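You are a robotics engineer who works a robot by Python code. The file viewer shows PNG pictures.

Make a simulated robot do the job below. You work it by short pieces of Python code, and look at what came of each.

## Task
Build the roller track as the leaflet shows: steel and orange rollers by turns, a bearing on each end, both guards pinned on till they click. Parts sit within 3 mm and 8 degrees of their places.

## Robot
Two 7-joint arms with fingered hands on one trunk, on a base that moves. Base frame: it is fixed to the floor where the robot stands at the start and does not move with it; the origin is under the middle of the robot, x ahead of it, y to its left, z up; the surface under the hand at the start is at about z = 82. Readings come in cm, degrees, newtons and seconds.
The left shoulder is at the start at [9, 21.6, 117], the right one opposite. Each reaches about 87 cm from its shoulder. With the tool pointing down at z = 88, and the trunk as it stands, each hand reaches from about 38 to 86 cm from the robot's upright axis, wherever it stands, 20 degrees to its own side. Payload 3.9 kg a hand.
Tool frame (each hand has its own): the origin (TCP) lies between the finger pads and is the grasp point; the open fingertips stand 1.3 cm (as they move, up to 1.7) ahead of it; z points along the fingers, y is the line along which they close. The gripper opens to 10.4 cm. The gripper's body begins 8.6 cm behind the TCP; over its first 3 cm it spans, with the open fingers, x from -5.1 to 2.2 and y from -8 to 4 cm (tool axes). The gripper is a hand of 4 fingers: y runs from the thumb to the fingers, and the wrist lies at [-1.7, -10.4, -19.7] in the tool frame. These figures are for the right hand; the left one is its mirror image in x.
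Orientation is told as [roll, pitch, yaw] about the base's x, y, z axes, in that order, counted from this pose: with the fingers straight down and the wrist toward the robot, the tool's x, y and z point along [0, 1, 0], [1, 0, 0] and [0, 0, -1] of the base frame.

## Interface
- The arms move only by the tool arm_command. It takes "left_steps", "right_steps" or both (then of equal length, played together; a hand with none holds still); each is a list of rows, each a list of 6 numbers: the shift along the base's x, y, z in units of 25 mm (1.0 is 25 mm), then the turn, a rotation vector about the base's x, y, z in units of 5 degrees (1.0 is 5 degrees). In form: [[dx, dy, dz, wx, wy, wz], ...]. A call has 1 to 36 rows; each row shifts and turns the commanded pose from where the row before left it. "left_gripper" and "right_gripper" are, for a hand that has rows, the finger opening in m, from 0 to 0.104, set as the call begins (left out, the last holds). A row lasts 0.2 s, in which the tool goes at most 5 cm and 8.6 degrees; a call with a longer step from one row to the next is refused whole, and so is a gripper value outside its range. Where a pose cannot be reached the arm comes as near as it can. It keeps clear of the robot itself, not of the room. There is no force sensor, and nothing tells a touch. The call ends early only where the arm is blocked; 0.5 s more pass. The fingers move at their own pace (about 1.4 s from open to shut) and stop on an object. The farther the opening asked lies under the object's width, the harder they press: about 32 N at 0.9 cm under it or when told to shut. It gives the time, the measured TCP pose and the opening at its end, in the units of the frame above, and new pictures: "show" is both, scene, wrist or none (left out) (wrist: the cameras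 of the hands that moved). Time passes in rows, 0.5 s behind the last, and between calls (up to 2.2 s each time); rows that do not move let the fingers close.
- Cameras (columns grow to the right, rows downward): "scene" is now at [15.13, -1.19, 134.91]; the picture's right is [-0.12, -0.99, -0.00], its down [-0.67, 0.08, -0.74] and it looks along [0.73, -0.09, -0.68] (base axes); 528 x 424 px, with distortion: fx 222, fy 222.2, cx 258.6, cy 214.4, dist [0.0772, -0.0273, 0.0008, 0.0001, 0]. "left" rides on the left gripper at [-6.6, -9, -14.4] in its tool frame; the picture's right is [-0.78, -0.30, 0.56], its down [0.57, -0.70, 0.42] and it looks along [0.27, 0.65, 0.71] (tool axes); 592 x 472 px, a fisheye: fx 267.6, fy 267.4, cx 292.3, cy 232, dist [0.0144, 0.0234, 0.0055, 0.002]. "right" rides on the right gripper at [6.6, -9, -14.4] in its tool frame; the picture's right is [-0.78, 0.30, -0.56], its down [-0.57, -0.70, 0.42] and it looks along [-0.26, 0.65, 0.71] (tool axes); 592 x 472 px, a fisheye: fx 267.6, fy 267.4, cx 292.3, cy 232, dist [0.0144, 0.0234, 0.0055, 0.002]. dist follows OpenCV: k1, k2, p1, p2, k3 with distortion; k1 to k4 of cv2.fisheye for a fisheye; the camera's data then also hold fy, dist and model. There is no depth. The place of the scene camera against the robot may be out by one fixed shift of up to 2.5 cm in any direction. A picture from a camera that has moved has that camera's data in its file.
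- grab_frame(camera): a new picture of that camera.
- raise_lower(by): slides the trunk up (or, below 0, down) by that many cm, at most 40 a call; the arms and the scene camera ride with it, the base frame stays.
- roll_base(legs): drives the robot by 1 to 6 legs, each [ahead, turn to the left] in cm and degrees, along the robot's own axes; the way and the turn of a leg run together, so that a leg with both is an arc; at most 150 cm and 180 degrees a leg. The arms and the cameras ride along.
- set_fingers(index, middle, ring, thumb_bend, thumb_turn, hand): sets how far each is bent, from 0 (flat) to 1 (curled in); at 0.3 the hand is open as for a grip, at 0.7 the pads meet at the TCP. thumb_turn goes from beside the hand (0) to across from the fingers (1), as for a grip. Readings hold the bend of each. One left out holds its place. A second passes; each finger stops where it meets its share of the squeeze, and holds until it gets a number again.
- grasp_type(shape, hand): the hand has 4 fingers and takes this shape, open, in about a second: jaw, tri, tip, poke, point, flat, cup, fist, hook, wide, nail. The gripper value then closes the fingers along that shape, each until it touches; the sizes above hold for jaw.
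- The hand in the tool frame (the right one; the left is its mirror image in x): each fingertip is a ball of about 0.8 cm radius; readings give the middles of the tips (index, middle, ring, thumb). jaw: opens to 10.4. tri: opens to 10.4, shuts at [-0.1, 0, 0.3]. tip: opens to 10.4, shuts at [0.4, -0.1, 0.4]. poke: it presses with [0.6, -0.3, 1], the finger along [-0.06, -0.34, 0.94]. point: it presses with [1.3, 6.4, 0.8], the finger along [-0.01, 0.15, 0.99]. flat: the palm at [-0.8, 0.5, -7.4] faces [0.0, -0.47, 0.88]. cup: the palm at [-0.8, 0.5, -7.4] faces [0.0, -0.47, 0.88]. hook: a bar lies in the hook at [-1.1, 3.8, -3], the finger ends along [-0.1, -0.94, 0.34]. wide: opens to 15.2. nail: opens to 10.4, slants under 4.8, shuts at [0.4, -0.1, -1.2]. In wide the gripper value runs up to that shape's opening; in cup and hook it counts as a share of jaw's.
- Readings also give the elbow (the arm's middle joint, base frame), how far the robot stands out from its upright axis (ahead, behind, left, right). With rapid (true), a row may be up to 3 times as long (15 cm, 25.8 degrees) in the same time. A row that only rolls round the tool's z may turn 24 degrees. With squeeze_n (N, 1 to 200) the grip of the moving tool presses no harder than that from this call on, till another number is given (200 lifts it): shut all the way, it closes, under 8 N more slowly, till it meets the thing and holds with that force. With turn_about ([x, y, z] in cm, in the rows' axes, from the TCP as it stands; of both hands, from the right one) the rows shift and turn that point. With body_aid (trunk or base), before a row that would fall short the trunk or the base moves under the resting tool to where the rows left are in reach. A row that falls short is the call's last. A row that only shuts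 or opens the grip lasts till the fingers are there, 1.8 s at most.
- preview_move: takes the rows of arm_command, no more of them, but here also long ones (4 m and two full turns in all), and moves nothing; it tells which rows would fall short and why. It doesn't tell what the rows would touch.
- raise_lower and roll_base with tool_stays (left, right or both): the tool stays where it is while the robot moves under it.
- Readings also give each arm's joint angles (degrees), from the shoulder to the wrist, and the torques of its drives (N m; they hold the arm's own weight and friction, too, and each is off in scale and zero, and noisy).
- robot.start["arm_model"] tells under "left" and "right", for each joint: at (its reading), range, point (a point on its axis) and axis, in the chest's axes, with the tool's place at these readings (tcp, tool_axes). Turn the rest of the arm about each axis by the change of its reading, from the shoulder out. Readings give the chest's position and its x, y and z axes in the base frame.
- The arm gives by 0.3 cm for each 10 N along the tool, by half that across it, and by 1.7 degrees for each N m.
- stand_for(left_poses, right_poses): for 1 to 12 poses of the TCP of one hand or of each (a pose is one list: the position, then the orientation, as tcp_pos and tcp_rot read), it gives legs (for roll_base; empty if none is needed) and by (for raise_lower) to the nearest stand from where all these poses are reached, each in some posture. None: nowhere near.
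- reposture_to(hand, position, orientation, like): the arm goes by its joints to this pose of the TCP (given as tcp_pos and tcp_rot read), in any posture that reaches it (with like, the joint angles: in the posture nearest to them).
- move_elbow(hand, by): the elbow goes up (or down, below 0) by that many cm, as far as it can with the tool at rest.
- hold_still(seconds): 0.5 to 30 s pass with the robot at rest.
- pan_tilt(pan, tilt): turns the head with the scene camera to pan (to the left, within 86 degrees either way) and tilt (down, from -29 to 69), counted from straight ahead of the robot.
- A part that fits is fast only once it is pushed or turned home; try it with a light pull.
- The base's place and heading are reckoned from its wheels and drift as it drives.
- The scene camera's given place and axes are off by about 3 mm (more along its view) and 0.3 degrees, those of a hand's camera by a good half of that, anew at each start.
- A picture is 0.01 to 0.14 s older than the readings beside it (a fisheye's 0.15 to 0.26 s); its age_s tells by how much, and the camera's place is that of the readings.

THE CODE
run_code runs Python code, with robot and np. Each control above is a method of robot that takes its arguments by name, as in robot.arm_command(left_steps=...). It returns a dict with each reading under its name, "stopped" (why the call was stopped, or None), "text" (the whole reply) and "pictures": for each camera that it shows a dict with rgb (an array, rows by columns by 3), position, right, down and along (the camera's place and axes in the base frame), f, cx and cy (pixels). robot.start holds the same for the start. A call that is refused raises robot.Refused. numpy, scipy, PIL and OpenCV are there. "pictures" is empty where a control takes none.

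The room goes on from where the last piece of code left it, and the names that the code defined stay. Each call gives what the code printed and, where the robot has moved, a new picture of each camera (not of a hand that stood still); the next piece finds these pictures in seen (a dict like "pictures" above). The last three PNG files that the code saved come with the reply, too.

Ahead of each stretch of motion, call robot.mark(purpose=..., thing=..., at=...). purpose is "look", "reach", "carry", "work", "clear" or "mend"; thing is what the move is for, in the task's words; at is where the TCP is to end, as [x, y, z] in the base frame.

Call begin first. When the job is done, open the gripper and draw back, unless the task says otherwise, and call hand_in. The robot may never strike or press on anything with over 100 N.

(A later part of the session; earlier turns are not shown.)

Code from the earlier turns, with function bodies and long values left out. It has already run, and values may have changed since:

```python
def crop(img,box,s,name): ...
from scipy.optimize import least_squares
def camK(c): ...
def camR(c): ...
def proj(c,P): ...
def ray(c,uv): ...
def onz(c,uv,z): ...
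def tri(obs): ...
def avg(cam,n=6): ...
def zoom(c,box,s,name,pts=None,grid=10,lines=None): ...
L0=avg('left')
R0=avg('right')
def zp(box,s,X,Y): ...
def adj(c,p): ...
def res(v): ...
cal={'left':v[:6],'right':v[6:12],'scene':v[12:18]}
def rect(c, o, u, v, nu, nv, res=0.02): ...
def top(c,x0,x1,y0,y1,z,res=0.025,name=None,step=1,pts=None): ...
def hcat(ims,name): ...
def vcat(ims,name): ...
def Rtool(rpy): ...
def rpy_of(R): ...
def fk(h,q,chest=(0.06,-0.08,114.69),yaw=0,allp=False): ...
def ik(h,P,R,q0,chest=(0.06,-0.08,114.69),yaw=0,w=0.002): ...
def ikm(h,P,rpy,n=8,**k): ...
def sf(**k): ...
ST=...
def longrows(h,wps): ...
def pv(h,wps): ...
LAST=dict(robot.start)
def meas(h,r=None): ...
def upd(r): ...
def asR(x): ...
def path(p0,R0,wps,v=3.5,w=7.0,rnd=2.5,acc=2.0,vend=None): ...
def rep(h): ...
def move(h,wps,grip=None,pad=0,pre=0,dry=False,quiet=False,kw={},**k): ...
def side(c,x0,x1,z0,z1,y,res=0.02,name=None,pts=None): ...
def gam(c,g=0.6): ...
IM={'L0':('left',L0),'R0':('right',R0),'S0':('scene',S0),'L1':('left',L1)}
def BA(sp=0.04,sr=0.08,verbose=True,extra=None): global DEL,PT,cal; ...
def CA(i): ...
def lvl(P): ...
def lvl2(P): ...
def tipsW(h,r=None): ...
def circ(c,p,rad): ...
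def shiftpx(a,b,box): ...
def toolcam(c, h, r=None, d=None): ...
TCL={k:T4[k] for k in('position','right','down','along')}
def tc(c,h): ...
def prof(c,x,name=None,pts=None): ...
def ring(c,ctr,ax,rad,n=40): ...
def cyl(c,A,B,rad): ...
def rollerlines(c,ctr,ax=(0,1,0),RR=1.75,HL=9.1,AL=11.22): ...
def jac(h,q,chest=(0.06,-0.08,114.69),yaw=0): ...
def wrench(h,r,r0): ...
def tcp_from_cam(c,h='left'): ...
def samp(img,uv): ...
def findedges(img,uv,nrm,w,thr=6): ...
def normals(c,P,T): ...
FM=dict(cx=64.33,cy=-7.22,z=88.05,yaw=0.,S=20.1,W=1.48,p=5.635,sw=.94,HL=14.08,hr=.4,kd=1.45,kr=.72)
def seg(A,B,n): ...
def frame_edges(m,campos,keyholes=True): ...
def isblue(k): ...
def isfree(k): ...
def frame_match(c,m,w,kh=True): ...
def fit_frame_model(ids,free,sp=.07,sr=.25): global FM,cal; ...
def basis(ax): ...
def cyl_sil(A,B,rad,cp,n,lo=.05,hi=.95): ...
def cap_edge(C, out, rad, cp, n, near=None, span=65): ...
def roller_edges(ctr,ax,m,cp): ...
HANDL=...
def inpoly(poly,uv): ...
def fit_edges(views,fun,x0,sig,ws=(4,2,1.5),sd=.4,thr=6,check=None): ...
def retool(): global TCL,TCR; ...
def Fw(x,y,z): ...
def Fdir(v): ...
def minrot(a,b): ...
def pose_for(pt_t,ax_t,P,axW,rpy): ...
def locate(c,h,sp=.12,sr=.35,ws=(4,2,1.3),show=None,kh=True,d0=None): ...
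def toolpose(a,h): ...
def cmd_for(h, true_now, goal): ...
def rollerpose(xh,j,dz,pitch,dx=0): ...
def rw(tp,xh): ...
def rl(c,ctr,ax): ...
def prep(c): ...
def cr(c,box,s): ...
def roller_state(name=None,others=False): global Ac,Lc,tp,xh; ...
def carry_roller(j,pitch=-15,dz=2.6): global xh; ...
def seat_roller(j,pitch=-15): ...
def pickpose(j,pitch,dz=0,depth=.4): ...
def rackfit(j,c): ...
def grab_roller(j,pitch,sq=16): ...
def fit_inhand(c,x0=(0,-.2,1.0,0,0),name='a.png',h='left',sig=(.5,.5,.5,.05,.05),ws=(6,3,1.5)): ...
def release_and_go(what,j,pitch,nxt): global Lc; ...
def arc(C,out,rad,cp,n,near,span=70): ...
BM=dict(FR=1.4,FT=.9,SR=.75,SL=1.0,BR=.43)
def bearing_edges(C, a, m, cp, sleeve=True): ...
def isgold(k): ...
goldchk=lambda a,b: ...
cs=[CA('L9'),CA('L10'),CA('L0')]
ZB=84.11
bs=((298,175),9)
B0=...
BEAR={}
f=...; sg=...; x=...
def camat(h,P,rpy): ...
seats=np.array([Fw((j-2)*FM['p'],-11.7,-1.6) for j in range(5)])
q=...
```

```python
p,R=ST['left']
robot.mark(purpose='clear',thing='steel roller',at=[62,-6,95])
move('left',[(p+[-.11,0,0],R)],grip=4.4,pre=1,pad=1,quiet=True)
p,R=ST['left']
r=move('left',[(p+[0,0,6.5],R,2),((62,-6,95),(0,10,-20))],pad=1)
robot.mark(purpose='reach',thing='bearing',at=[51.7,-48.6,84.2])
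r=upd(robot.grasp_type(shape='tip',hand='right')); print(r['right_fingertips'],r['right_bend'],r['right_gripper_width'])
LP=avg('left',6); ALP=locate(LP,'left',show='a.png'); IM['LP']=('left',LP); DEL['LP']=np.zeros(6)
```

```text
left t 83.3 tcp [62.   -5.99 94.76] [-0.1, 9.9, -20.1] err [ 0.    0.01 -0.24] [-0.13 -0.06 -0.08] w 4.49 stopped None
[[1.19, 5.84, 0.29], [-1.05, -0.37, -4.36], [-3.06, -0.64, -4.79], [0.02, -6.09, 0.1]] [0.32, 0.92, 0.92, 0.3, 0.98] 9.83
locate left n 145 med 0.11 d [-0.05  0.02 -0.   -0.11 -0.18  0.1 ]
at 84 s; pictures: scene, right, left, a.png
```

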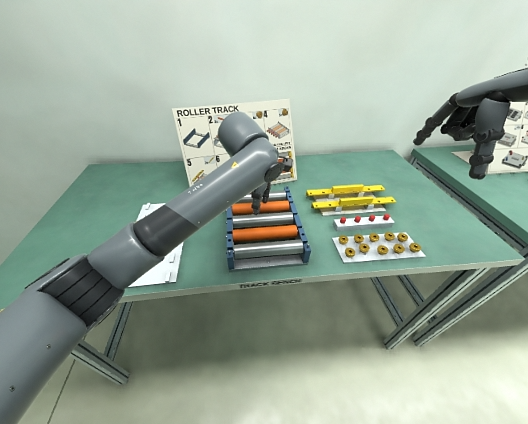

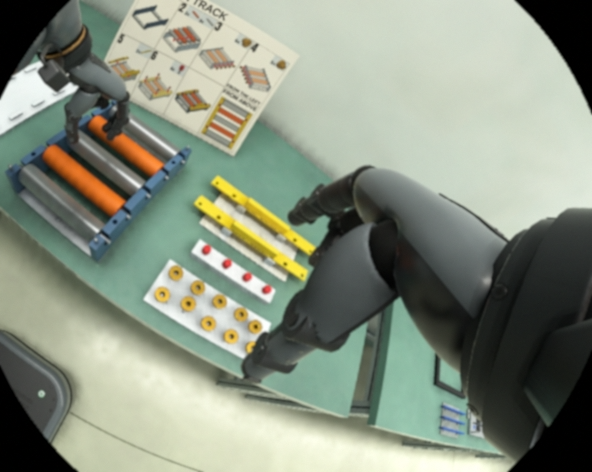

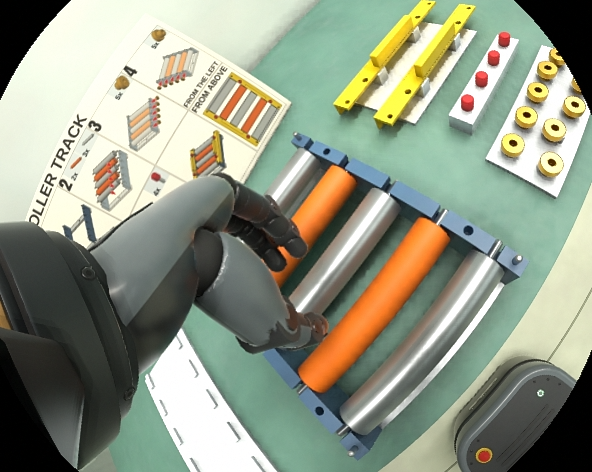

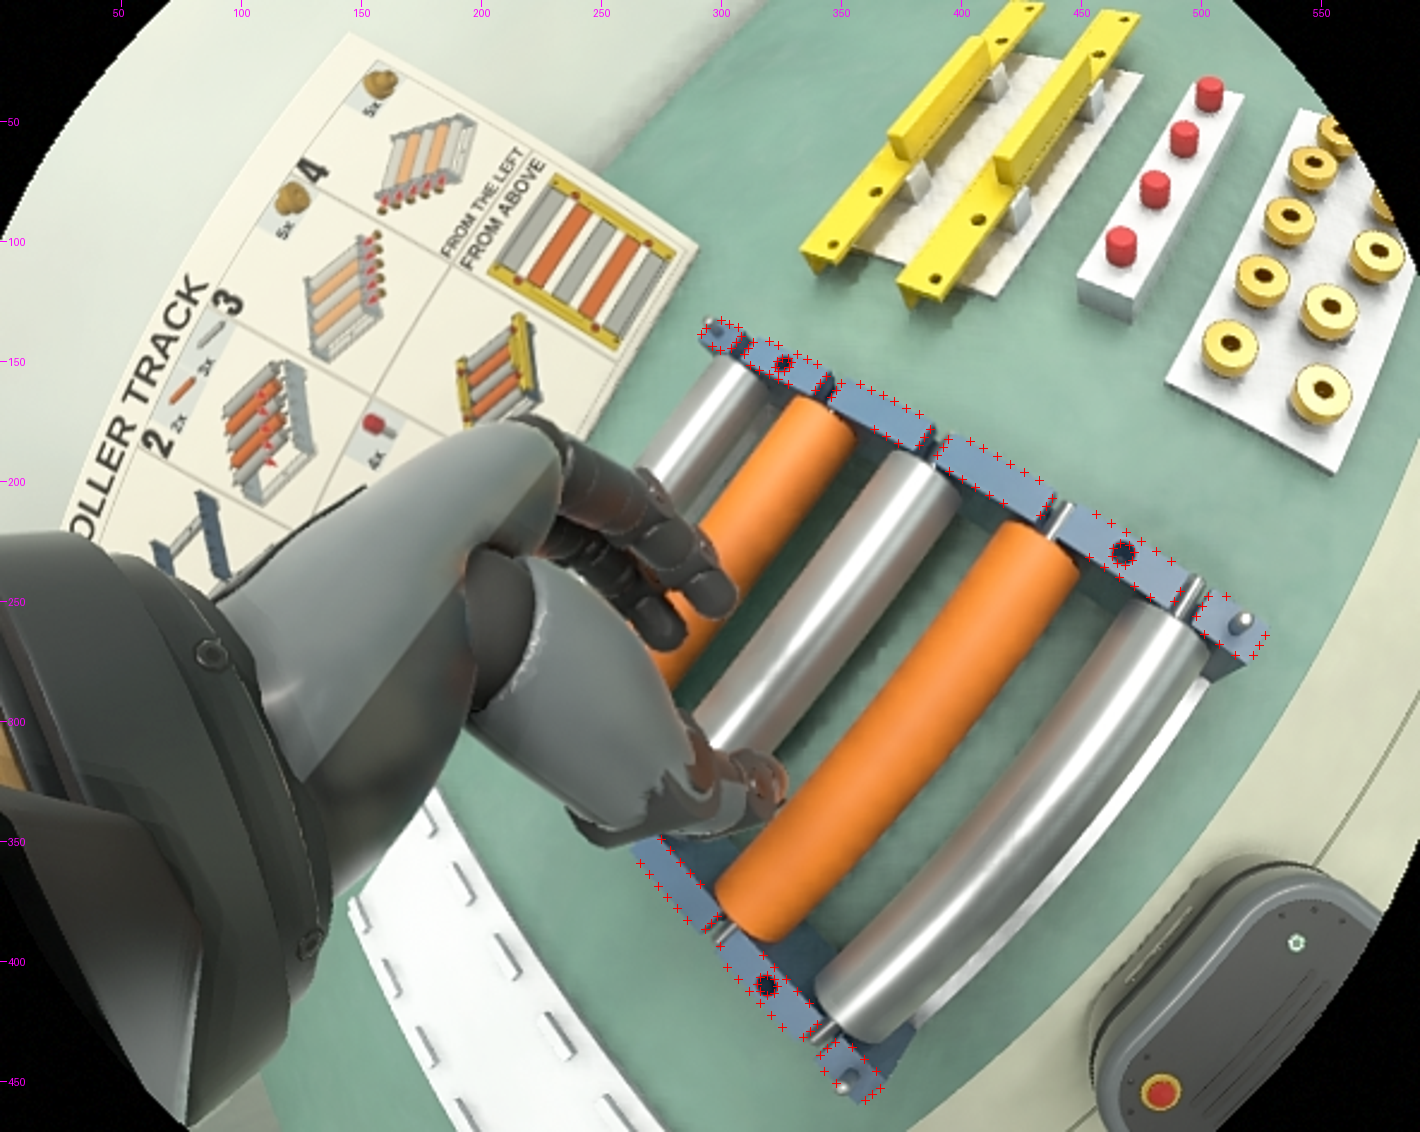

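```python
for j in range(4):
    def f(x,cp):
        c=Fw((j-2)*FM['p']+x[0],x[1],x[2]); ax=Fdir([0,1,0]); A=cyl_sil(c-9*ax,c+9*ax,1.8,cp,24); B=cap_edge(c-9*ax,-ax,1.8,cp,10,near=True); C=cap_edge(c+9*ax,ax,1.8,cp,10,near=True)
        return np.vstack([A[0],B[0],C[0]]),np.vstack([A[1],B[1],C[1]])
    x,sg,q,M=fit_edges([(ALP,HANDL)],f,[0,0,-1.6],[.03,.3,.3],ws=(2,1.3)); print(j,np.round(x,2),np.round(sg,2),q)
def pinch(h,alpha=45,xi=.83,xt=.03):
    s=1 if h=='right' else -1
    u=basis([s*(xi-xt),4.25,.08]); z=basis(np.array([0,0,1.])-u*u[2]); x=np.cross(u,z)*s
    return np.array([s*(xi+xt)/2,-.03,.36]),u,np.cos(np.radians(alpha))*z+np.sin(np.radians(alpha))*x
def Rfrom(u,a,U,A):
    U=basis(U);A=basis(A);return np.c_[U,A,np.cross(U,A)]@np.c_[u,a,np.cross(u,a)].T
def bpick(h,i,psi,dz=0,depth=.33,alpha=45):
    c,u,a=pinch(h,alpha); R=Rfrom(u,a,[np.cos(np.radians(psi)),np.sin(np.radians(psi)),0],[0,0,-1])
    return BEAR[i]+[0,0,dz-depth]-R@c,R
def handballs(h,w):
    s=1 if h=='right' else -1; iy=w/2+.7; ty=-(w/2+.95)
    ch=[[((.85,iy,.38),.8),((.95,iy+1.45,-.8),.95),((1.05,iy+2.6,-2.9),1.),((1.2,3,-6.8),1.1)],[((.03,ty,.3),.95),((0,ty-.8,-1.6),1.1),((0,-4.2,-4.5),1.4),((0,-4,-8),2.2)],[((6.5,-8.9,-14.3),2.4),((6.5,-8.9,-14.3),2.4)]]
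    P=[];r=[]
    for c in ch:
        for (a,ra),(b,rb) in zip(c[:-1],c[1:]):
            for t in np.linspace(0,1,5): P.append(np.array(a)*(1-t)+np.array(b)*t); r.append(ra*(1-t)+rb*t)
    return np.array(P)*[s,1,1],np.array(r)
def boxd(P,lo,hi): return np.linalg.norm(np.maximum(0,np.maximum(np.array(lo)-P,P-np.array(hi))),axis=1)
def clear_b(h,i,psi,others,w=3.6,alpha=45):
    p,R=bpick(h,i,psi,alpha=alpha); P,r=handballs(h,w); P=p+P@R.T; d=9
    for k in others:
        if k==i: continue
        hd=np.maximum(0,np.linalg.norm(P[:,:2]-BEAR[k][:2],axis=1)-1.3); d=min(d,(np.hypot(hd,np.maximum(0,P[:,2]-ZB))-r).min())
    d=min(d,(boxd(P,(61.6,-48.5,82),(64.8,-30.2,83.9))-r).min(),(boxd(P,(62.4,-47,82),(64,-31.6,85.5))-r).min(),(boxd(P,(50.2,-18.8,82),(78.4,4,89.3))-r).min())
    return d
rem=list(range(10))
for i in (9,4,8,3,2):
    print(i,[(psi,round(clear_b('right',i,psi,rem),2)) for psi in range(0,76,15)]); rem.remove(i)
for i in (7,1,6,0,5):
    print(i,[(psi,round(clear_b('left',i,psi,rem),2)) for psi in range(-30,-136,-15)]); rem.remove(i)
g=bpick('right',9,40,4); print(np.round(g[0],2),np.round(rpy_of(g[1]),1))
```

```text
0 [ 0.07 -0.07 -1.68] [0.01 0.01 0.02] (68, 0.1)
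1 [ 0.04  0.09 -1.65] [0.01 0.01 0.03] (64, 0.2)
2 [ 0.    0.04 -1.52] [0.02 0.02 0.06] (42, 0.08)
3 [ 0.45 -0.14 -2.11] [0.13 0.06 0.19] (28, 0.16)
9 [(0, np.float64(-0.72)), (15, np.float64(-0.84)), (30, np.float64(-0.55)), (45, np.float64(0.14)), (60, np.float64(-0.25)), (75, np.float64(-0.62))]
4 [(0, np.float64(0.02)), (15, np.float64(0.64)), (30, np.float64(0.33)), (45, np.float64(-0.47)), (60, np.float64(-0.84)), (75, np.float64(-0.84))]
8 [(0, np.float64(-0.64)), (15, np.float64(-0.17)), (30, np.float64(0.42)), (45, np.float64(0.55)), (60, np.float64(-0.24)), (75, np.float64(-0.61))]
3 [(0, np.float64(0.27)), (15, np.float64(0.83)), (30, np.float64(1.34)), (45, np.float64(0.58)), (60, np.float64(-0.21)), (75, np.float64(-0.6))]
2 [(0, np.float64(-0.62)), (15, np.float64(-0.8)), (30, np.float64(-0.55)), (45, np.float64(-0.12)), (60, np.float64(-0.23)), (75, np.float64(-0.61))]
7 [(-30, np.float64(2.65)), (-45, np.float64(1.95)), (-60, np.float64(1.23)), (-75, np.float64(0.56)), (-90, np.float64(0.03)), (-105, np.float64(-0.49)), (-120, np.float64(-0.69)), (-135, np.float64(-0.48))]
1 [(-30, np.float64(-0.99)), (-45, np.float64(-0.52)), (-60, np.float64(0.18)), (-75, np.float64(-0.12)), (-90, np.float64(-0.6)), (-105, np.float64(-0.8)), (-120, np.float64(-0.54)), (-135, np.float64(-2.4))]
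6 [(-30, np.float64(1.27)), (-45, np.float64(0.58)), (-60, np.float64(0.02)), (-75, np.float64(-0.48)), (-90, np.float64(-0.75)), (-105, np.float64(-0.52)), (-120, np.float64(-0.12)), (-135, np.float64(0.11))]
0 [(-30, np.float64(-0.55)), (-45, np.float64(-0.13)), (-60, np.float64(0.56)), (-75, np.float64(1.4)), (-90, np.float64(2.32)), (-105, np.float64(2.46)), (-120, np.float64(1.0)), (-135, np.float64(-2.4))]
5 [(-30, np.float64(5.81)), (-45, np.float64(6.59)), (-60, np.float64(7.52)), (-75, np.float64(7.11)), (-90, np.float64(5.89)), (-105, np.float64(4.34)), (-120, np.float64(2.72)), (-135, np.float64(1.5))]
[ 51.71 -48.64  88.34] [-44.4  -8.3  33.2]
at 84 s; pictures: none, as the robot has not moved
```

```python
import itertools, functools
PS={'right':list(range(-10,66,5)),'left':list(range(-120,-39,5))}
CT={}
for h in PS:
    for i in range(10):
        for psi in PS[h]:
            CT[h,i,psi]=(clear_b(h,i,psi,[]),{k:clear_b(h,i,psi,[k]) for k in range(10) if k!=i and np.linalg.norm(BEAR[k]-BEAR[i])<8})
def bestpsi(h,i,rem,pref):
    o=[(min([CT[h,i,p][0]]+[v for k,v in CT[h,i,p][1].items() if k in rem]),p) for p in PS[h]]
    return max(o,key=lambda t:min(t[0],.8)-.002*abs(t[1]-pref))
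for Rset in ((9,4,8,3,2),(9,4,8,3,7)):
    Lset=[k for k in range(10) if k not in Rset]
    for h,S,base,pref in(('right',Rset,Lset,15),('left',Lset,[],-80)):
        res_=[]
        for perm in itertools.permutations(S):
            rem=set(perm)|set(base); o=[]
            for i in perm: o.append(bestpsi(h,i,rem,pref)); rem.remove(i)
            res_.append((min(c for c,p in o),sum(min(c,.8) for c,p in o),perm,[(round(float(c),2),p) for c,p in o]))
        res_.sort(reverse=True); print(h,res_[0][2:]); print(h,res_[1][2:])
```

```text
right ((2, 8, 9, 4, 3), [(0.08, 50), (0.82, 35), (1.0, 65), (1.13, 15), (0.83, 15)])
right ((2, 8, 9, 3, 4), [(0.08, 50), (0.82, 35), (1.0, 65), (0.83, 15), (1.48, 15)])
left ((7, 5, 6, 1, 0), [(1.0, -65), (0.84, -110), (1.79, -80), (0.9, -50), (3.92, -80)])
left ((7, 5, 6, 0, 1), [(1.0, -65), (0.84, -110), (1.79, -80), (0.89, -40), (3.92, -80)])
right ((7, 8, 9, 4, 3), [(0.41, 30), (0.74, 50), (1.0, 65), (1.13, 15), (0.83, 15)])
right ((7, 8, 9, 3, 4), [(0.41, 30), (0.74, 50), (1.0, 65), (0.83, 15), (1.48, 15)])
left ((5, 6, 2, 1, 0), [(0.84, -110), (1.33, -80), (0.91, -50), (0.9, -50), (3.92, -80)])
left ((5, 6, 2, 0, 1), [(0.84, -110), (1.33, -80), (0.91, -50), (0.89, -40), (3.92, -80)])
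at 84 s; pictures: none, as the robot has not moved
```

```python
g=bpick('right',7,30,3.5); g0=bpick('right',7,30,8)
robot.mark(purpose='reach',thing='bearing',at=list(np.round(bpick('right',7,30)[0],1)))
move('right',[g0,(g[0],g[1],1.8)],dry=True)
r=move('right',[g0,(g[0],g[1],1.8)],grip=3.6,pad=2); print(r['right_fingertips'],r['right_joint angles'])
Rc=avg('right',5); Lc=avg('left',3); AR_=adj(Rc,cal['right']); AL_=locate(Lc,'left')
pts=np.vstack([bearing_edges(BEAR[k],(0,0,-1),BM,AR_['position'])[0] for k in range(10)])
zoom(gam(Rc,.8),(180,170,400,390),5,'a.png',pts=proj(AR_,pts),lines=[circ(AR_,p,.8) for p in tipsW('right')[[0,3]]])
zoom(gam(Lc,.8),(472,20,592,200),6,'b.png',lines=[circ(AL_,p,.8) for p in tipsW('right')[[0,3]]])
```

```text
12 rows every row is in reach
right fingertips at the last pose, as now bent (base frame): [[56.9, -36.4, 87.7], [50.0, -37.5, 91.7], [49.8, -38.7, 93.3], [46.3, -41.7, 87.0]]
right t 87.2 tcp [ 51.75 -39.36  87.88] [-44.3, -7.9, 22.9] err [-0.03  0.03  0.04] [-0.04  0.37 -0.24] w 3.54 stopped None
[[0.93, 2.55, 0.49], [-1.08, -0.41, -4.48], [-3.03, -0.64, -5.36], [-0.03, -2.72, 0.34]] [-14.8, 54.4, -11.1, 127.7, -5.6, -55.3, 12.9]
locate left n 134 med 0.11 d [-0.    0.03 -0.03 -0.13 -0.09  0.08]
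at 87 s; pictures: scene, right, a.png, b.png
```

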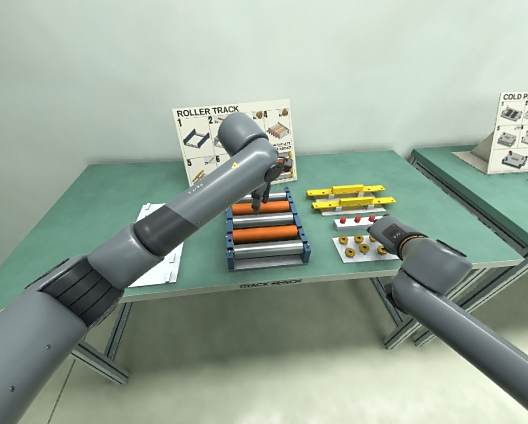

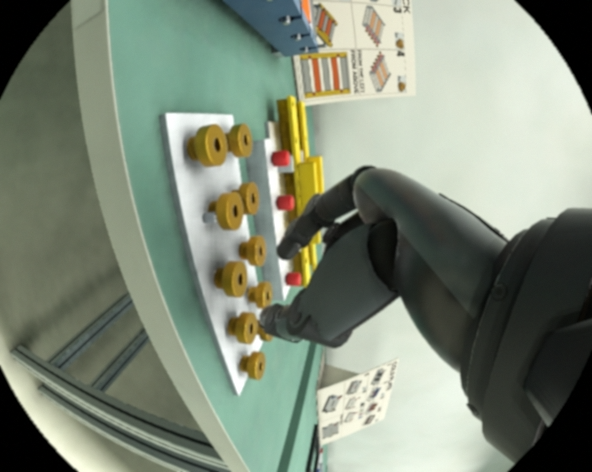

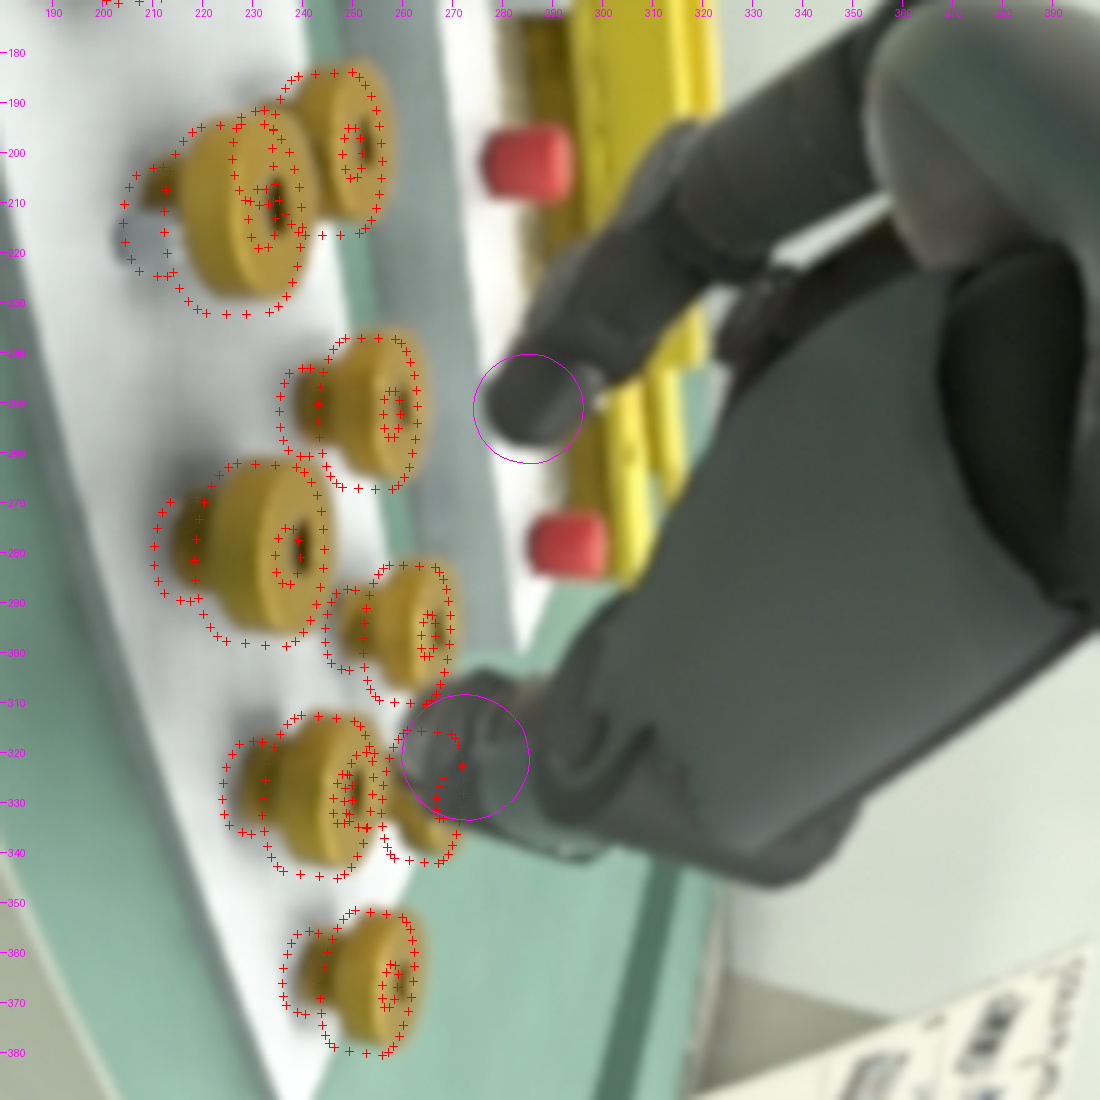

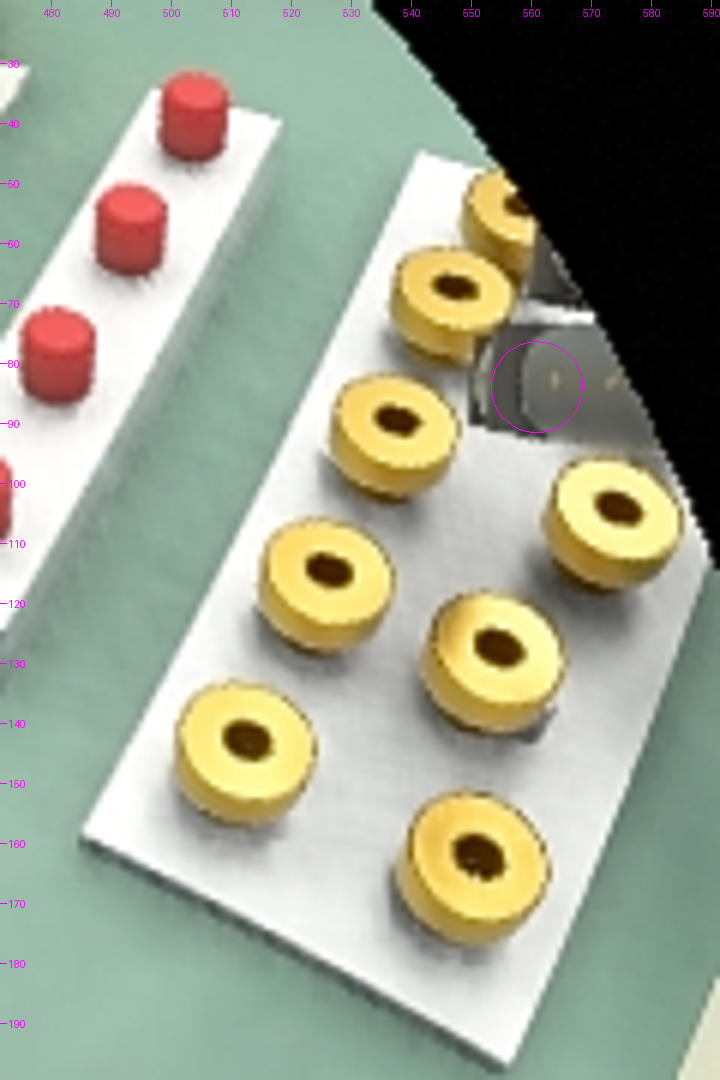

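```python
HANDR=np.array([(592,200),(480,215),(400,165),(355,163),(305,190),(272,240),(274,262),(300,266),(300,292),(262,300),(255,322),(275,345),(340,352),(420,305),(470,410),(520,472),(592,472)],np.float32)
def tray_edges(ids,cp,sleeve=True):
    E=[bearing_edges(BEAR[k],(0,0,-1),BM,cp,sleeve) for k in ids]; return np.vstack([e[0] for e in E]),np.vstack([e[1] for e in E])
def locate2(c,h,ids,sp=.12,sr=.3,ws=(3,2,1.3),mask=None,base=None,useframe=True):
    prep(c); d=np.zeros(6); base=cal[h] if base is None else base
    for w in ws:
        a=adj(c,base+d); e,n,ok=frame_match(a,FM,w); P,T=frame_edges(FM,c['position'])
        if not useframe: ok[:]=False
        P2,T2=tray_edges(ids,c['position']); uv,n2=normals(a,P2,T2); e2,ok2,ca,cb=findedges(prep(c),uv,n2,w,4); ok2&=goldchk(ca,cb)
        if mask is not None: ok2&=~inpoly(mask,uv)
        PP=np.vstack([P[ok],P2[ok2]]);E=np.vstack([e[ok],e2[ok2]]);N=np.vstack([n[ok],n2[ok2]])
        f=lambda d: np.r_[((proj(adj(c,base+d),PP)-E)*N).sum(1)/.5,d[:3]/sp,d[3:]/sr]
        s=least_squares(f,d,loss='cauchy',f_scale=1.5,max_nfev=30); d=s.x
    print('locate2',h,ok.sum(),ok2.sum(),'med',round(float(np.median(np.abs(s.fun[:-6]))*.5),2),'d',np.round(d,2)); return adj(c,base+d),d
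AR_,dR=locate2(Rc,'right',range(10),mask=HANDR)
tpR=toolpose(AR_,'right'); print(np.round(tpR[0],2),np.round(rpy_of(tpR[1]),2),'cmd',np.round(ST['right'][0],2),np.round(rpy_of(ST['right'][1]),2))
print('cam-derived tcp',tcp_from_cam(Rc,'right'))
zoom(gam(Rc,.7),(200,225,320,355),9,'a.png',pts=proj(AR_,tray_edges(range(10),AR_['position'])[0]),lines=[circ(tc(Rc,'right'),np.array(p),.7) for p in np.array(LAST['right_fingertips'])[[0,3]]])
RH1=Rc
```

```text
locate2 right 39 445 med 0.38 d [-0.37  0.15  0.06  0.07 -0.37 -0.13]
[ 51.71 -39.58  87.58] [-44.49  -8.4   22.84] cmd [ 51.78 -39.39  87.84] [-44.41  -8.26  23.15]
cam-derived tcp (array([ 51.78, -39.43,  87.85]), array([-44.3 ,  -8.06,  22.92]))
at 87 s; pictures: a.png
```

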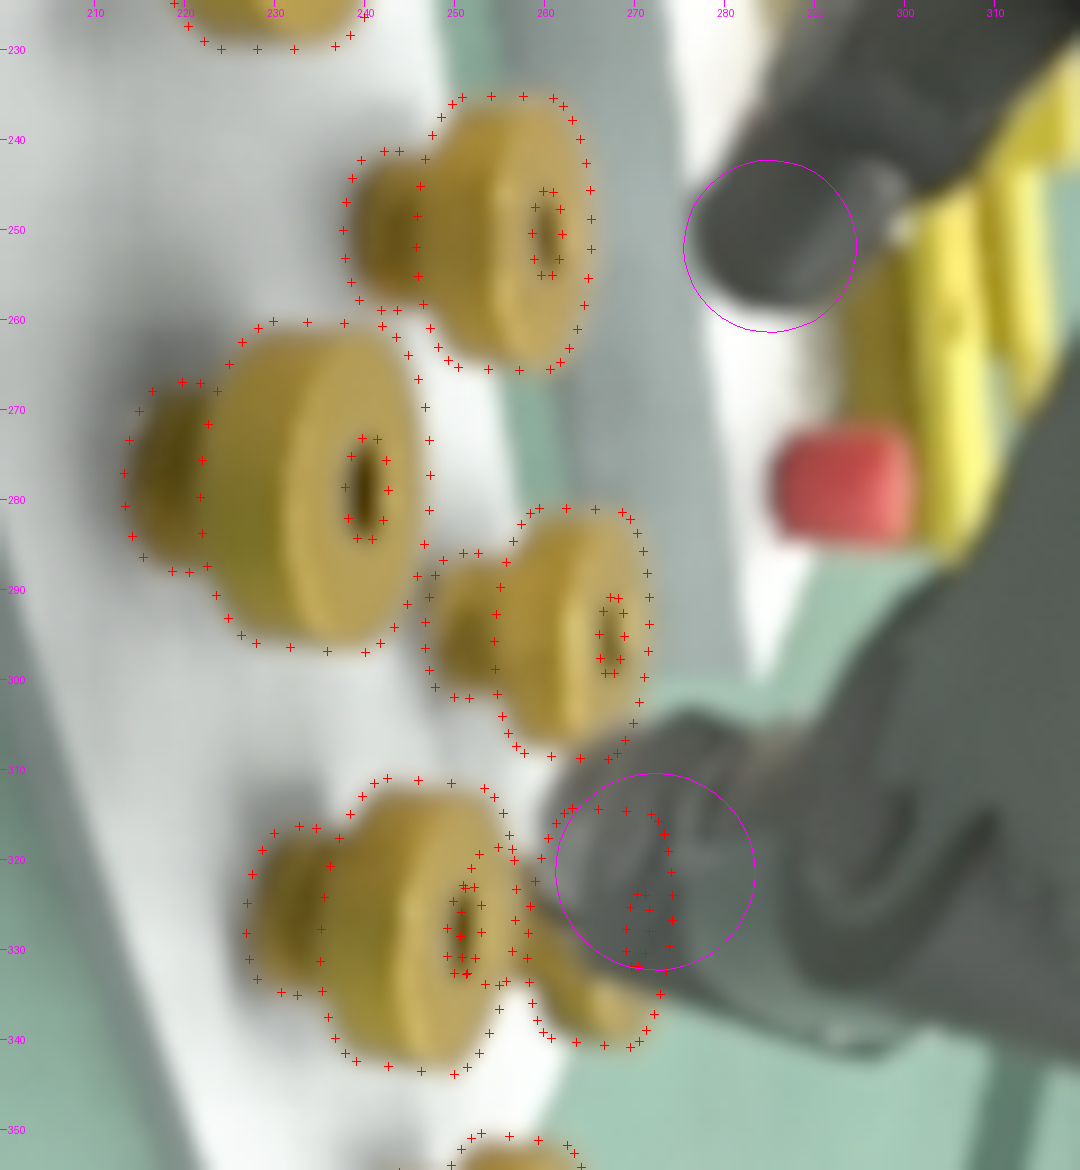

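```python
cal['right']=cal['right']+[.05,.11,0,0,0,0]
def retoolR():
    global TCR
    Ts=[toolcam(c,'right',r) for c,r in RREF]
    TCR={k:np.mean([T[k] for T in Ts],0) for k in('position','right','down','along')}
    T=toolcam(R0,'right',robot.start)
    for k in('right','down','along'): TCR[k]=T[k]
RREF=[(R0,robot.start),(RH1,dict(LAST))]; retoolR(); print(TCR['position'])
AR_,dR=locate2(Rc,'right',range(10),mask=HANDR,sp=.2); tpR=toolpose(AR_,'right'); print(np.round(tpR[0],2),np.round(rpy_of(tpR[1]),2))
g=cmd_for('right',tpR,bpick('right',7,30)); print(np.round(g[0]-ST['right'][0],2))
r=move('right',[(g[0]+[0,0,2.2],g[1]),g],v=1.2,pad=2)
Rc=avg('right',5); Lc=avg('left',3); AL_=locate(Lc,'left')
AR_,dR=locate2(Rc,'right',range(10),mask=HANDR,sp=.2); tpR=toolpose(AR_,'right'); print(np.round(tpR[0],2),np.round(rpy_of(tpR[1]),2),'goal',np.round(bpick('right',7,30)[0],2))
tw=tpR[0]+np.array(LAST['right_fingertips'])[[0,3]]@tpR[1].T; print(np.round(tw-BEAR[7],2))
zoom(gam(Rc,.7),(220,215,340,350),8,'a.png',pts=proj(AR_,tray_edges([7],AR_['position'])[0]),lines=[circ(AR_,p,.7) for p in tw])
zoom(gam(Lc,.7),(512,50,592,150),11,'b.png',lines=[circ(AL_,p,.7) for p in tw])
RH2=Rc; RREF.append((Rc,dict(LAST)))
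```

```text
[  6.41351032  -9.00092253 -14.26252856]
locate2 right 40 199 med 0.59 d [ 0.11 -0.07  0.08  0.26  0.25  0.31]
[ 51.84 -39.43  87.93] [-44.38  -7.63  22.76]
[-0.06  0.03 -3.59]
right t 88.7 tcp [ 51.72 -39.24  84.28] [-44.3, -9.0, 23.4] err [-0.    0.12  0.03] [ 0.16 -0.05 -0.13] w 3.54 stopped None
locate left n 137 med 0.11 d [-0.01 -0.01  0.01 -0.07 -0.08  0.05]
locate2 right 16 132 med 0.56 d [ 0.03 -0.08  0.14  0.19  0.12  0.24]
[ 51.84 -39.25  84.29] [-44.58  -8.8   23.31] goal [ 51.78 -39.39  84.34]
[[ 2.37  1.42 -0.42]
 [-2.29 -1.21 -0.45]]
at 89 s; pictures: scene, right, a.png, b.png
```

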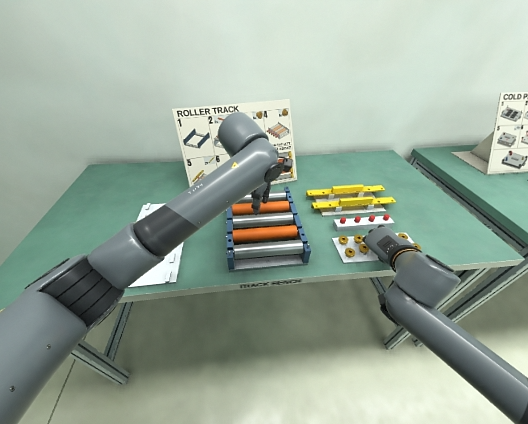

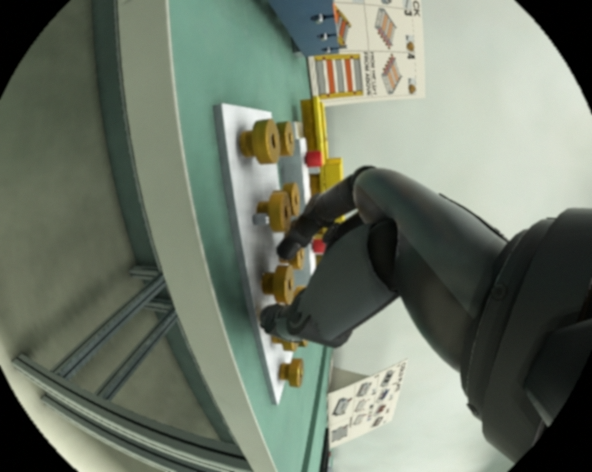

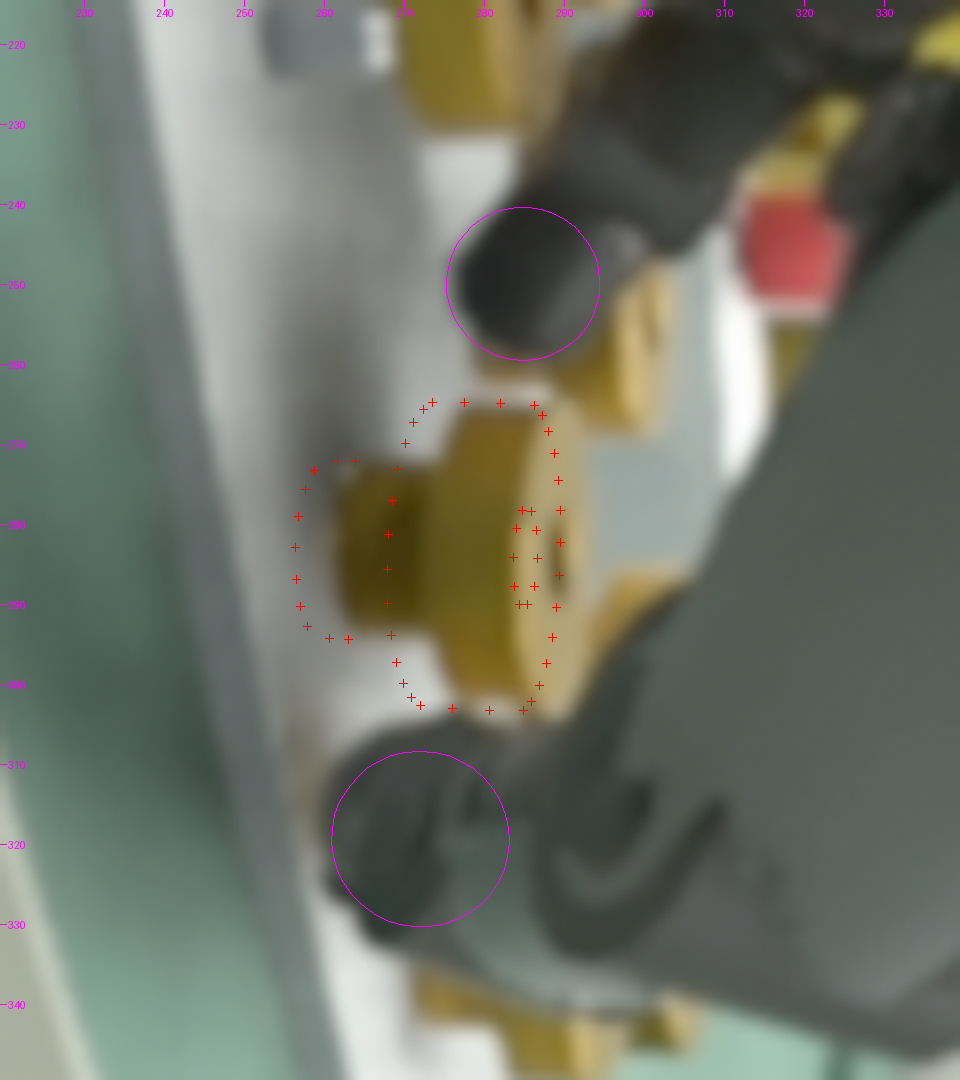

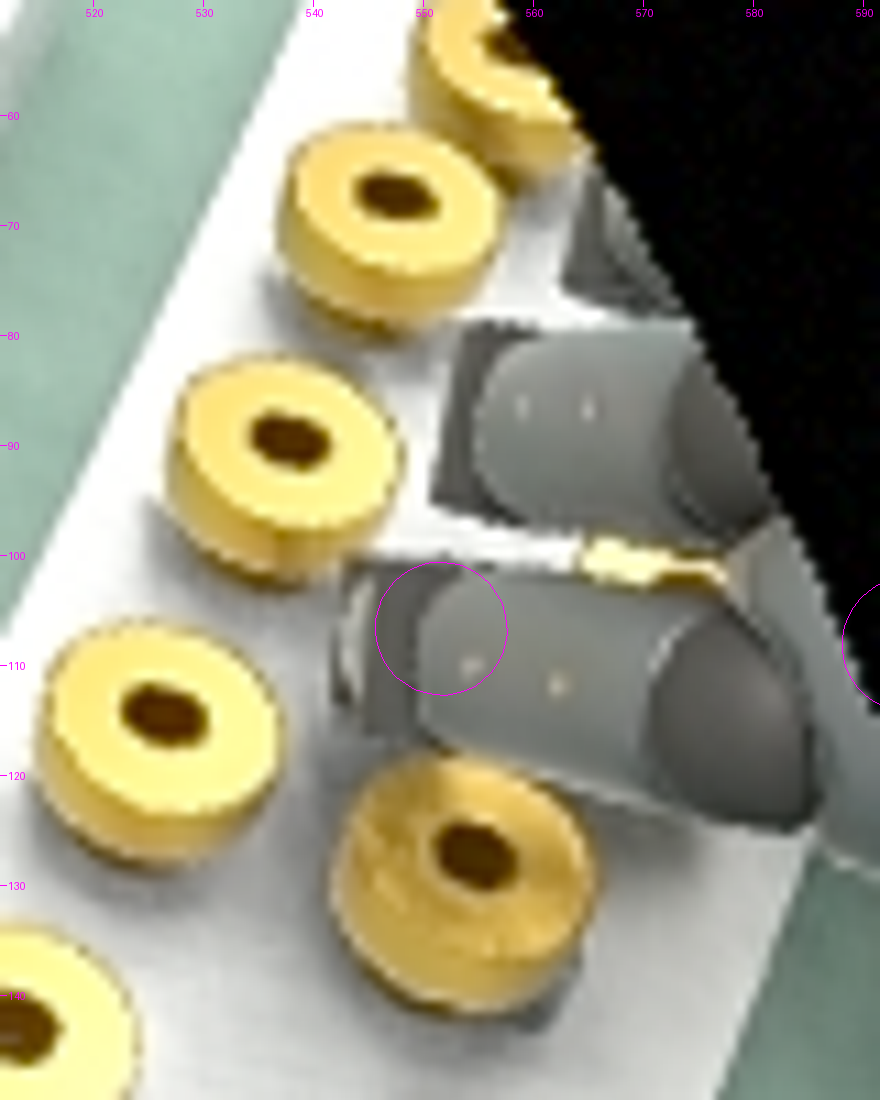

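```python
def bestshift(img,uv,n,rng=8,use=None):
    if use is not None: uv=uv[use];n=n[use]
    s=np.arange(-rng,rng+.1,1.); D=np.stack(np.meshgrid(s,s),-1).reshape(-1,2)
    U=uv[None]+D[:,None]; g=np.linalg.norm(samp(img,U+n[None]*1.)-samp(img,U-n[None]*1.),axis=2)
    sc=np.sqrt(np.minimum(g,90)).mean(1)-.002*(D**2).sum(1); return D[sc.argmax()]
def fit_edges(views,fun,x0,sig,ws=(4,2,1.5),sd=.4,thr=6,check=None,search=0,xs=None):
    x0=np.array(x0,float);x=x0.copy() if xs is None else np.array(xs,float);sig=np.array(sig,float)
    rob=lambda r: np.sign(r)*1.5*np.sqrt(np.log1p((r/1.5)**2))
    for it,w in enumerate(ws):
        M=[]
        for c,mask in views:
            P,T=fun(x,c['position']);uv,n=normals(c,P,T); vis=np.ones(len(uv),bool) if mask is None else ~inpoly(mask,uv)
            if search and it==0: uv=uv+bestshift(prep(c),uv,n,search,vis)
            e,ok,ca,cb=findedges(prep(c),uv,n,w,thr); ok&=vis
            if check is not None: ok&=check(ca,cb)
            M.append((e,n,ok))
        def res(x):
            r=[(x-x0)/sig]
            for (c,_),(e,n,ok) in zip(views,M):
                P,T=fun(x,c['position']); q=((proj(c,P[ok])-e[ok])*n[ok]).sum(1)/sd
                r.append(q if (search and it==0) else rob(q))
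            return np.concatenate(r)
        s=least_squares(res,x,max_nfev=30);x=s.x
    cov=np.linalg.inv(s.jac.T@s.jac); r=s.fun[len(x):]*sd
    return x,np.sqrt(np.diag(cov)),(len(r),round(float(np.median(np.abs(r))),2) if len(r) else None),M
def locate2(c,h,ids,sp=.2,sr=.3,mask=None,search=8):
    def f(d,cp):
        # move the world instead of the camera
        a=adj(c,cal[h]+d); a0=adj(c,cal[h]); P,T=tray_edges(ids,c['position'])
        Q=camR(a0).T@camR(a); return (P-a['position'])@Q.T+a0['position'],T@Q.T
    d,sg,q,M=fit_edges([(adj(c,cal[h]),mask)],f,np.zeros(6),[sp]*3+[sr]*3,ws=(2.5,2,1.5),sd=.7,thr=4,check=goldchk,search=search)
    print('locate2',q,'d',np.round(d,2)); return adj(c,cal[h]+d),d
for c in(RH1,RH2):
    prep(c); AR_,dR=locate2(c,'right',range(10) if c is RH1 else (5,6,7,9,0),mask=HANDR); tpR=toolpose(AR_,'right'); print(np.round(tpR[0],2),np.round(rpy_of(tpR[1]),2),tcp_from_cam(c,'right'))
tw=tpR[0]+np.array(LAST['right_fingertips'])[[0,3]]@tpR[1].T; print(np.round(tw-BEAR[7],2))
zoom(gam(Rc,.7),(210,100,340,400),4,'a.png',pts=proj(AR_,tray_edges((5,6,7,9,0),AR_['position'])[0]),lines=[circ(AR_,p,.7) for p in tw])
```

```text
locate2 (450, 0.38) d [-0.35  0.11  0.04 -0.12 -0.18 -0.14]
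[ 51.73 -39.45  87.59] [-44.32  -8.31  23.01] (array([ 51.77, -39.39,  87.89]), array([-44.3 ,  -8.06,  22.93]))
locate2 (206, 0.41) d [-0.25  0.09  0.12 -0.17  0.11 -0.16]
[ 51.76 -39.27  84.  ] [-44.25  -9.14  23.52] (array([ 51.72, -39.22,  84.32]), array([-44.47,  -9.08,  23.43]))
[[ 2.29  1.42 -0.69]
 [-2.37 -1.24 -0.76]]
at 89 s; pictures: a.png
```

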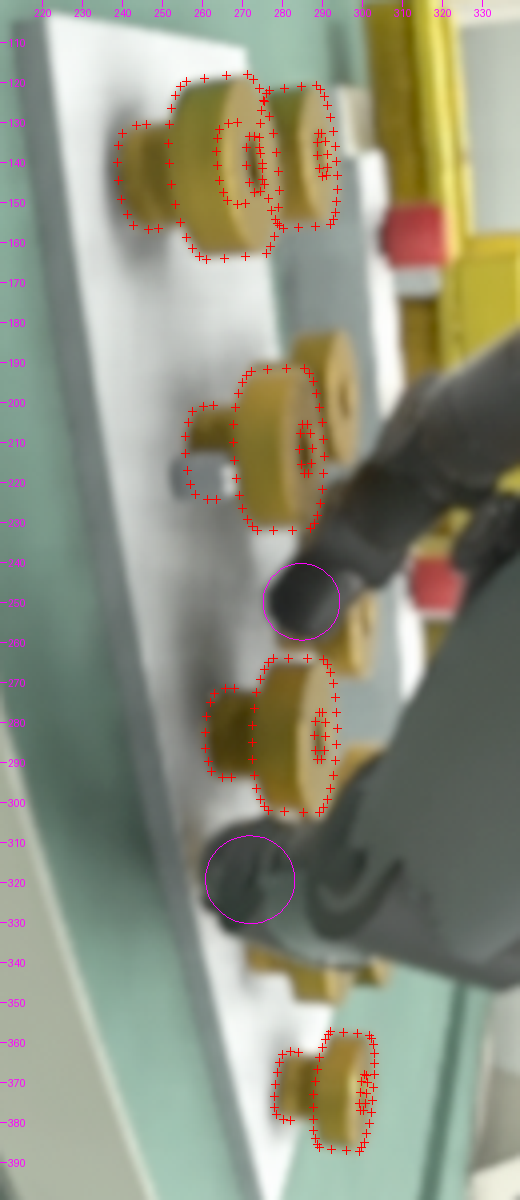

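```python
p,R=ST['right']
move('right',[(p+[-.01,-.1,.37],R)],v=.5)
r=move('right',[],grip=0,pad=2,kw=dict(squeeze_n=10)); print(r['right_fingertips'])
Rg=avg('right',5)
def ab(a0,t):
    a0=basis(a0); u=basis(np.cross(a0,[0,1,0.])); v=np.cross(a0,u); return basis(a0+t[0]*u+t[1]*v)
def fit_bear_tool(c,h,C0,a0,sig=(.25,.25,.25,.08,.08),name=None,mask=None,search=5):
    T=tc(c,h); f=lambda x,cp: bearing_edges(x[:3],ab(a0,x[3:]),BM,cp)
    x,sg,q,M=fit_edges([(T,mask)],f,np.r_[C0,0,0],sig,ws=(2.5,2,1.5),sd=.5,thr=4,check=goldchk,search=search)
    C,a=x[:3],ab(a0,x[3:]); print('bearing in hand',np.round(C,2),np.round(a,3),'tilt',np.round(np.degrees(x[3:]),1),np.round(sg,2),q)
    if name:
        e,n,ok=M[0]; cx,cy=proj(T,C+a*.6)[0].astype(int)
        zoom(gam(c,.7),(cx-45,cy-50,cx+45,cy+50),10,name,pts=e[ok],lines=cyl(T,C,C+a*BM['FT'],BM['FR'])+cyl(T,C+a*BM['FT'],C+a*(BM['FT']+BM['SL']),BM['SR'])+[ring(T,C,a,BM['BR'])])
    return C,a
c_,u_,a_=pinch('right'); MR=np.array([(592,200),(355,163),(272,240),(274,262),(305,268),(305,290),(295,298),(262,300),(255,322),(275,345),(592,472)],np.float32)
Cg,ag=fit_bear_tool(Rg,'right',c_-.35*a_,a_,name='a.png',mask=MR)
print('expected',np.round(c_-.35*a_,2),np.round(a_,3))
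robot.mark(purpose='carry',thing='bearing',at=[53.0,-18.7,86.8])
p,R=ST['right']; r=move('right',[(p+[0,0,3.5],R)],v=1.2,pad=2); print(r['right_fingertips'])
Rl=avg('right',5); Cb,ab_=fit_bear_tool(Rl,'right',Cg,ag,name='b.png',mask=MR)
```

```text
right t 89.6 tcp [ 51.65 -39.33  84.7 ] [-44.3, -9.0, 23.4] err [-0.06  0.13  0.08] [ 0.16 -0.05 -0.13] w 3.54 stopped None
right t 91.3 tcp [ 51.66 -39.33  84.66] [-44.3, -9.0, 23.4] err [-0.05  0.13  0.04] [ 0.16 -0.05 -0.13] w 1.8 stopped None
[[0.86, 1.51, 0.39], [-1.03, -0.28, -5.32], [-2.99, -0.66, -5.96], [-0.09, -1.92, 0.25]]
bearing in hand [0.12 0.06 0.15] [ 0.67  -0.21   0.712] tilt [1.1 3.8] [0.04 0.07 0.11 0.01 0.01] (38, 0.24)
expected [0.19 0.02 0.11] [ 0.692 -0.144  0.707]
right t 92.9 tcp [ 51.66 -39.31  88.06] [-44.3, -9.0, 23.4] err [-0.05  0.15 -0.06] [ 0.16 -0.05 -0.13] w 1.81 stopped None
[[0.86, 1.51, 0.39], [-1.06, -0.26, -5.74], [-3.01, -0.45, -6.39], [-0.09, -1.92, 0.25]]
bearing in hand [0.03 0.27 0.48] [ 0.663 -0.177  0.728] tilt [ 0.9 -1.9] [0.04 0.08 0.12 0.01 0.01] (33, 0.19)
at 93 s; pictures: scene, right, a.png, b.png
```

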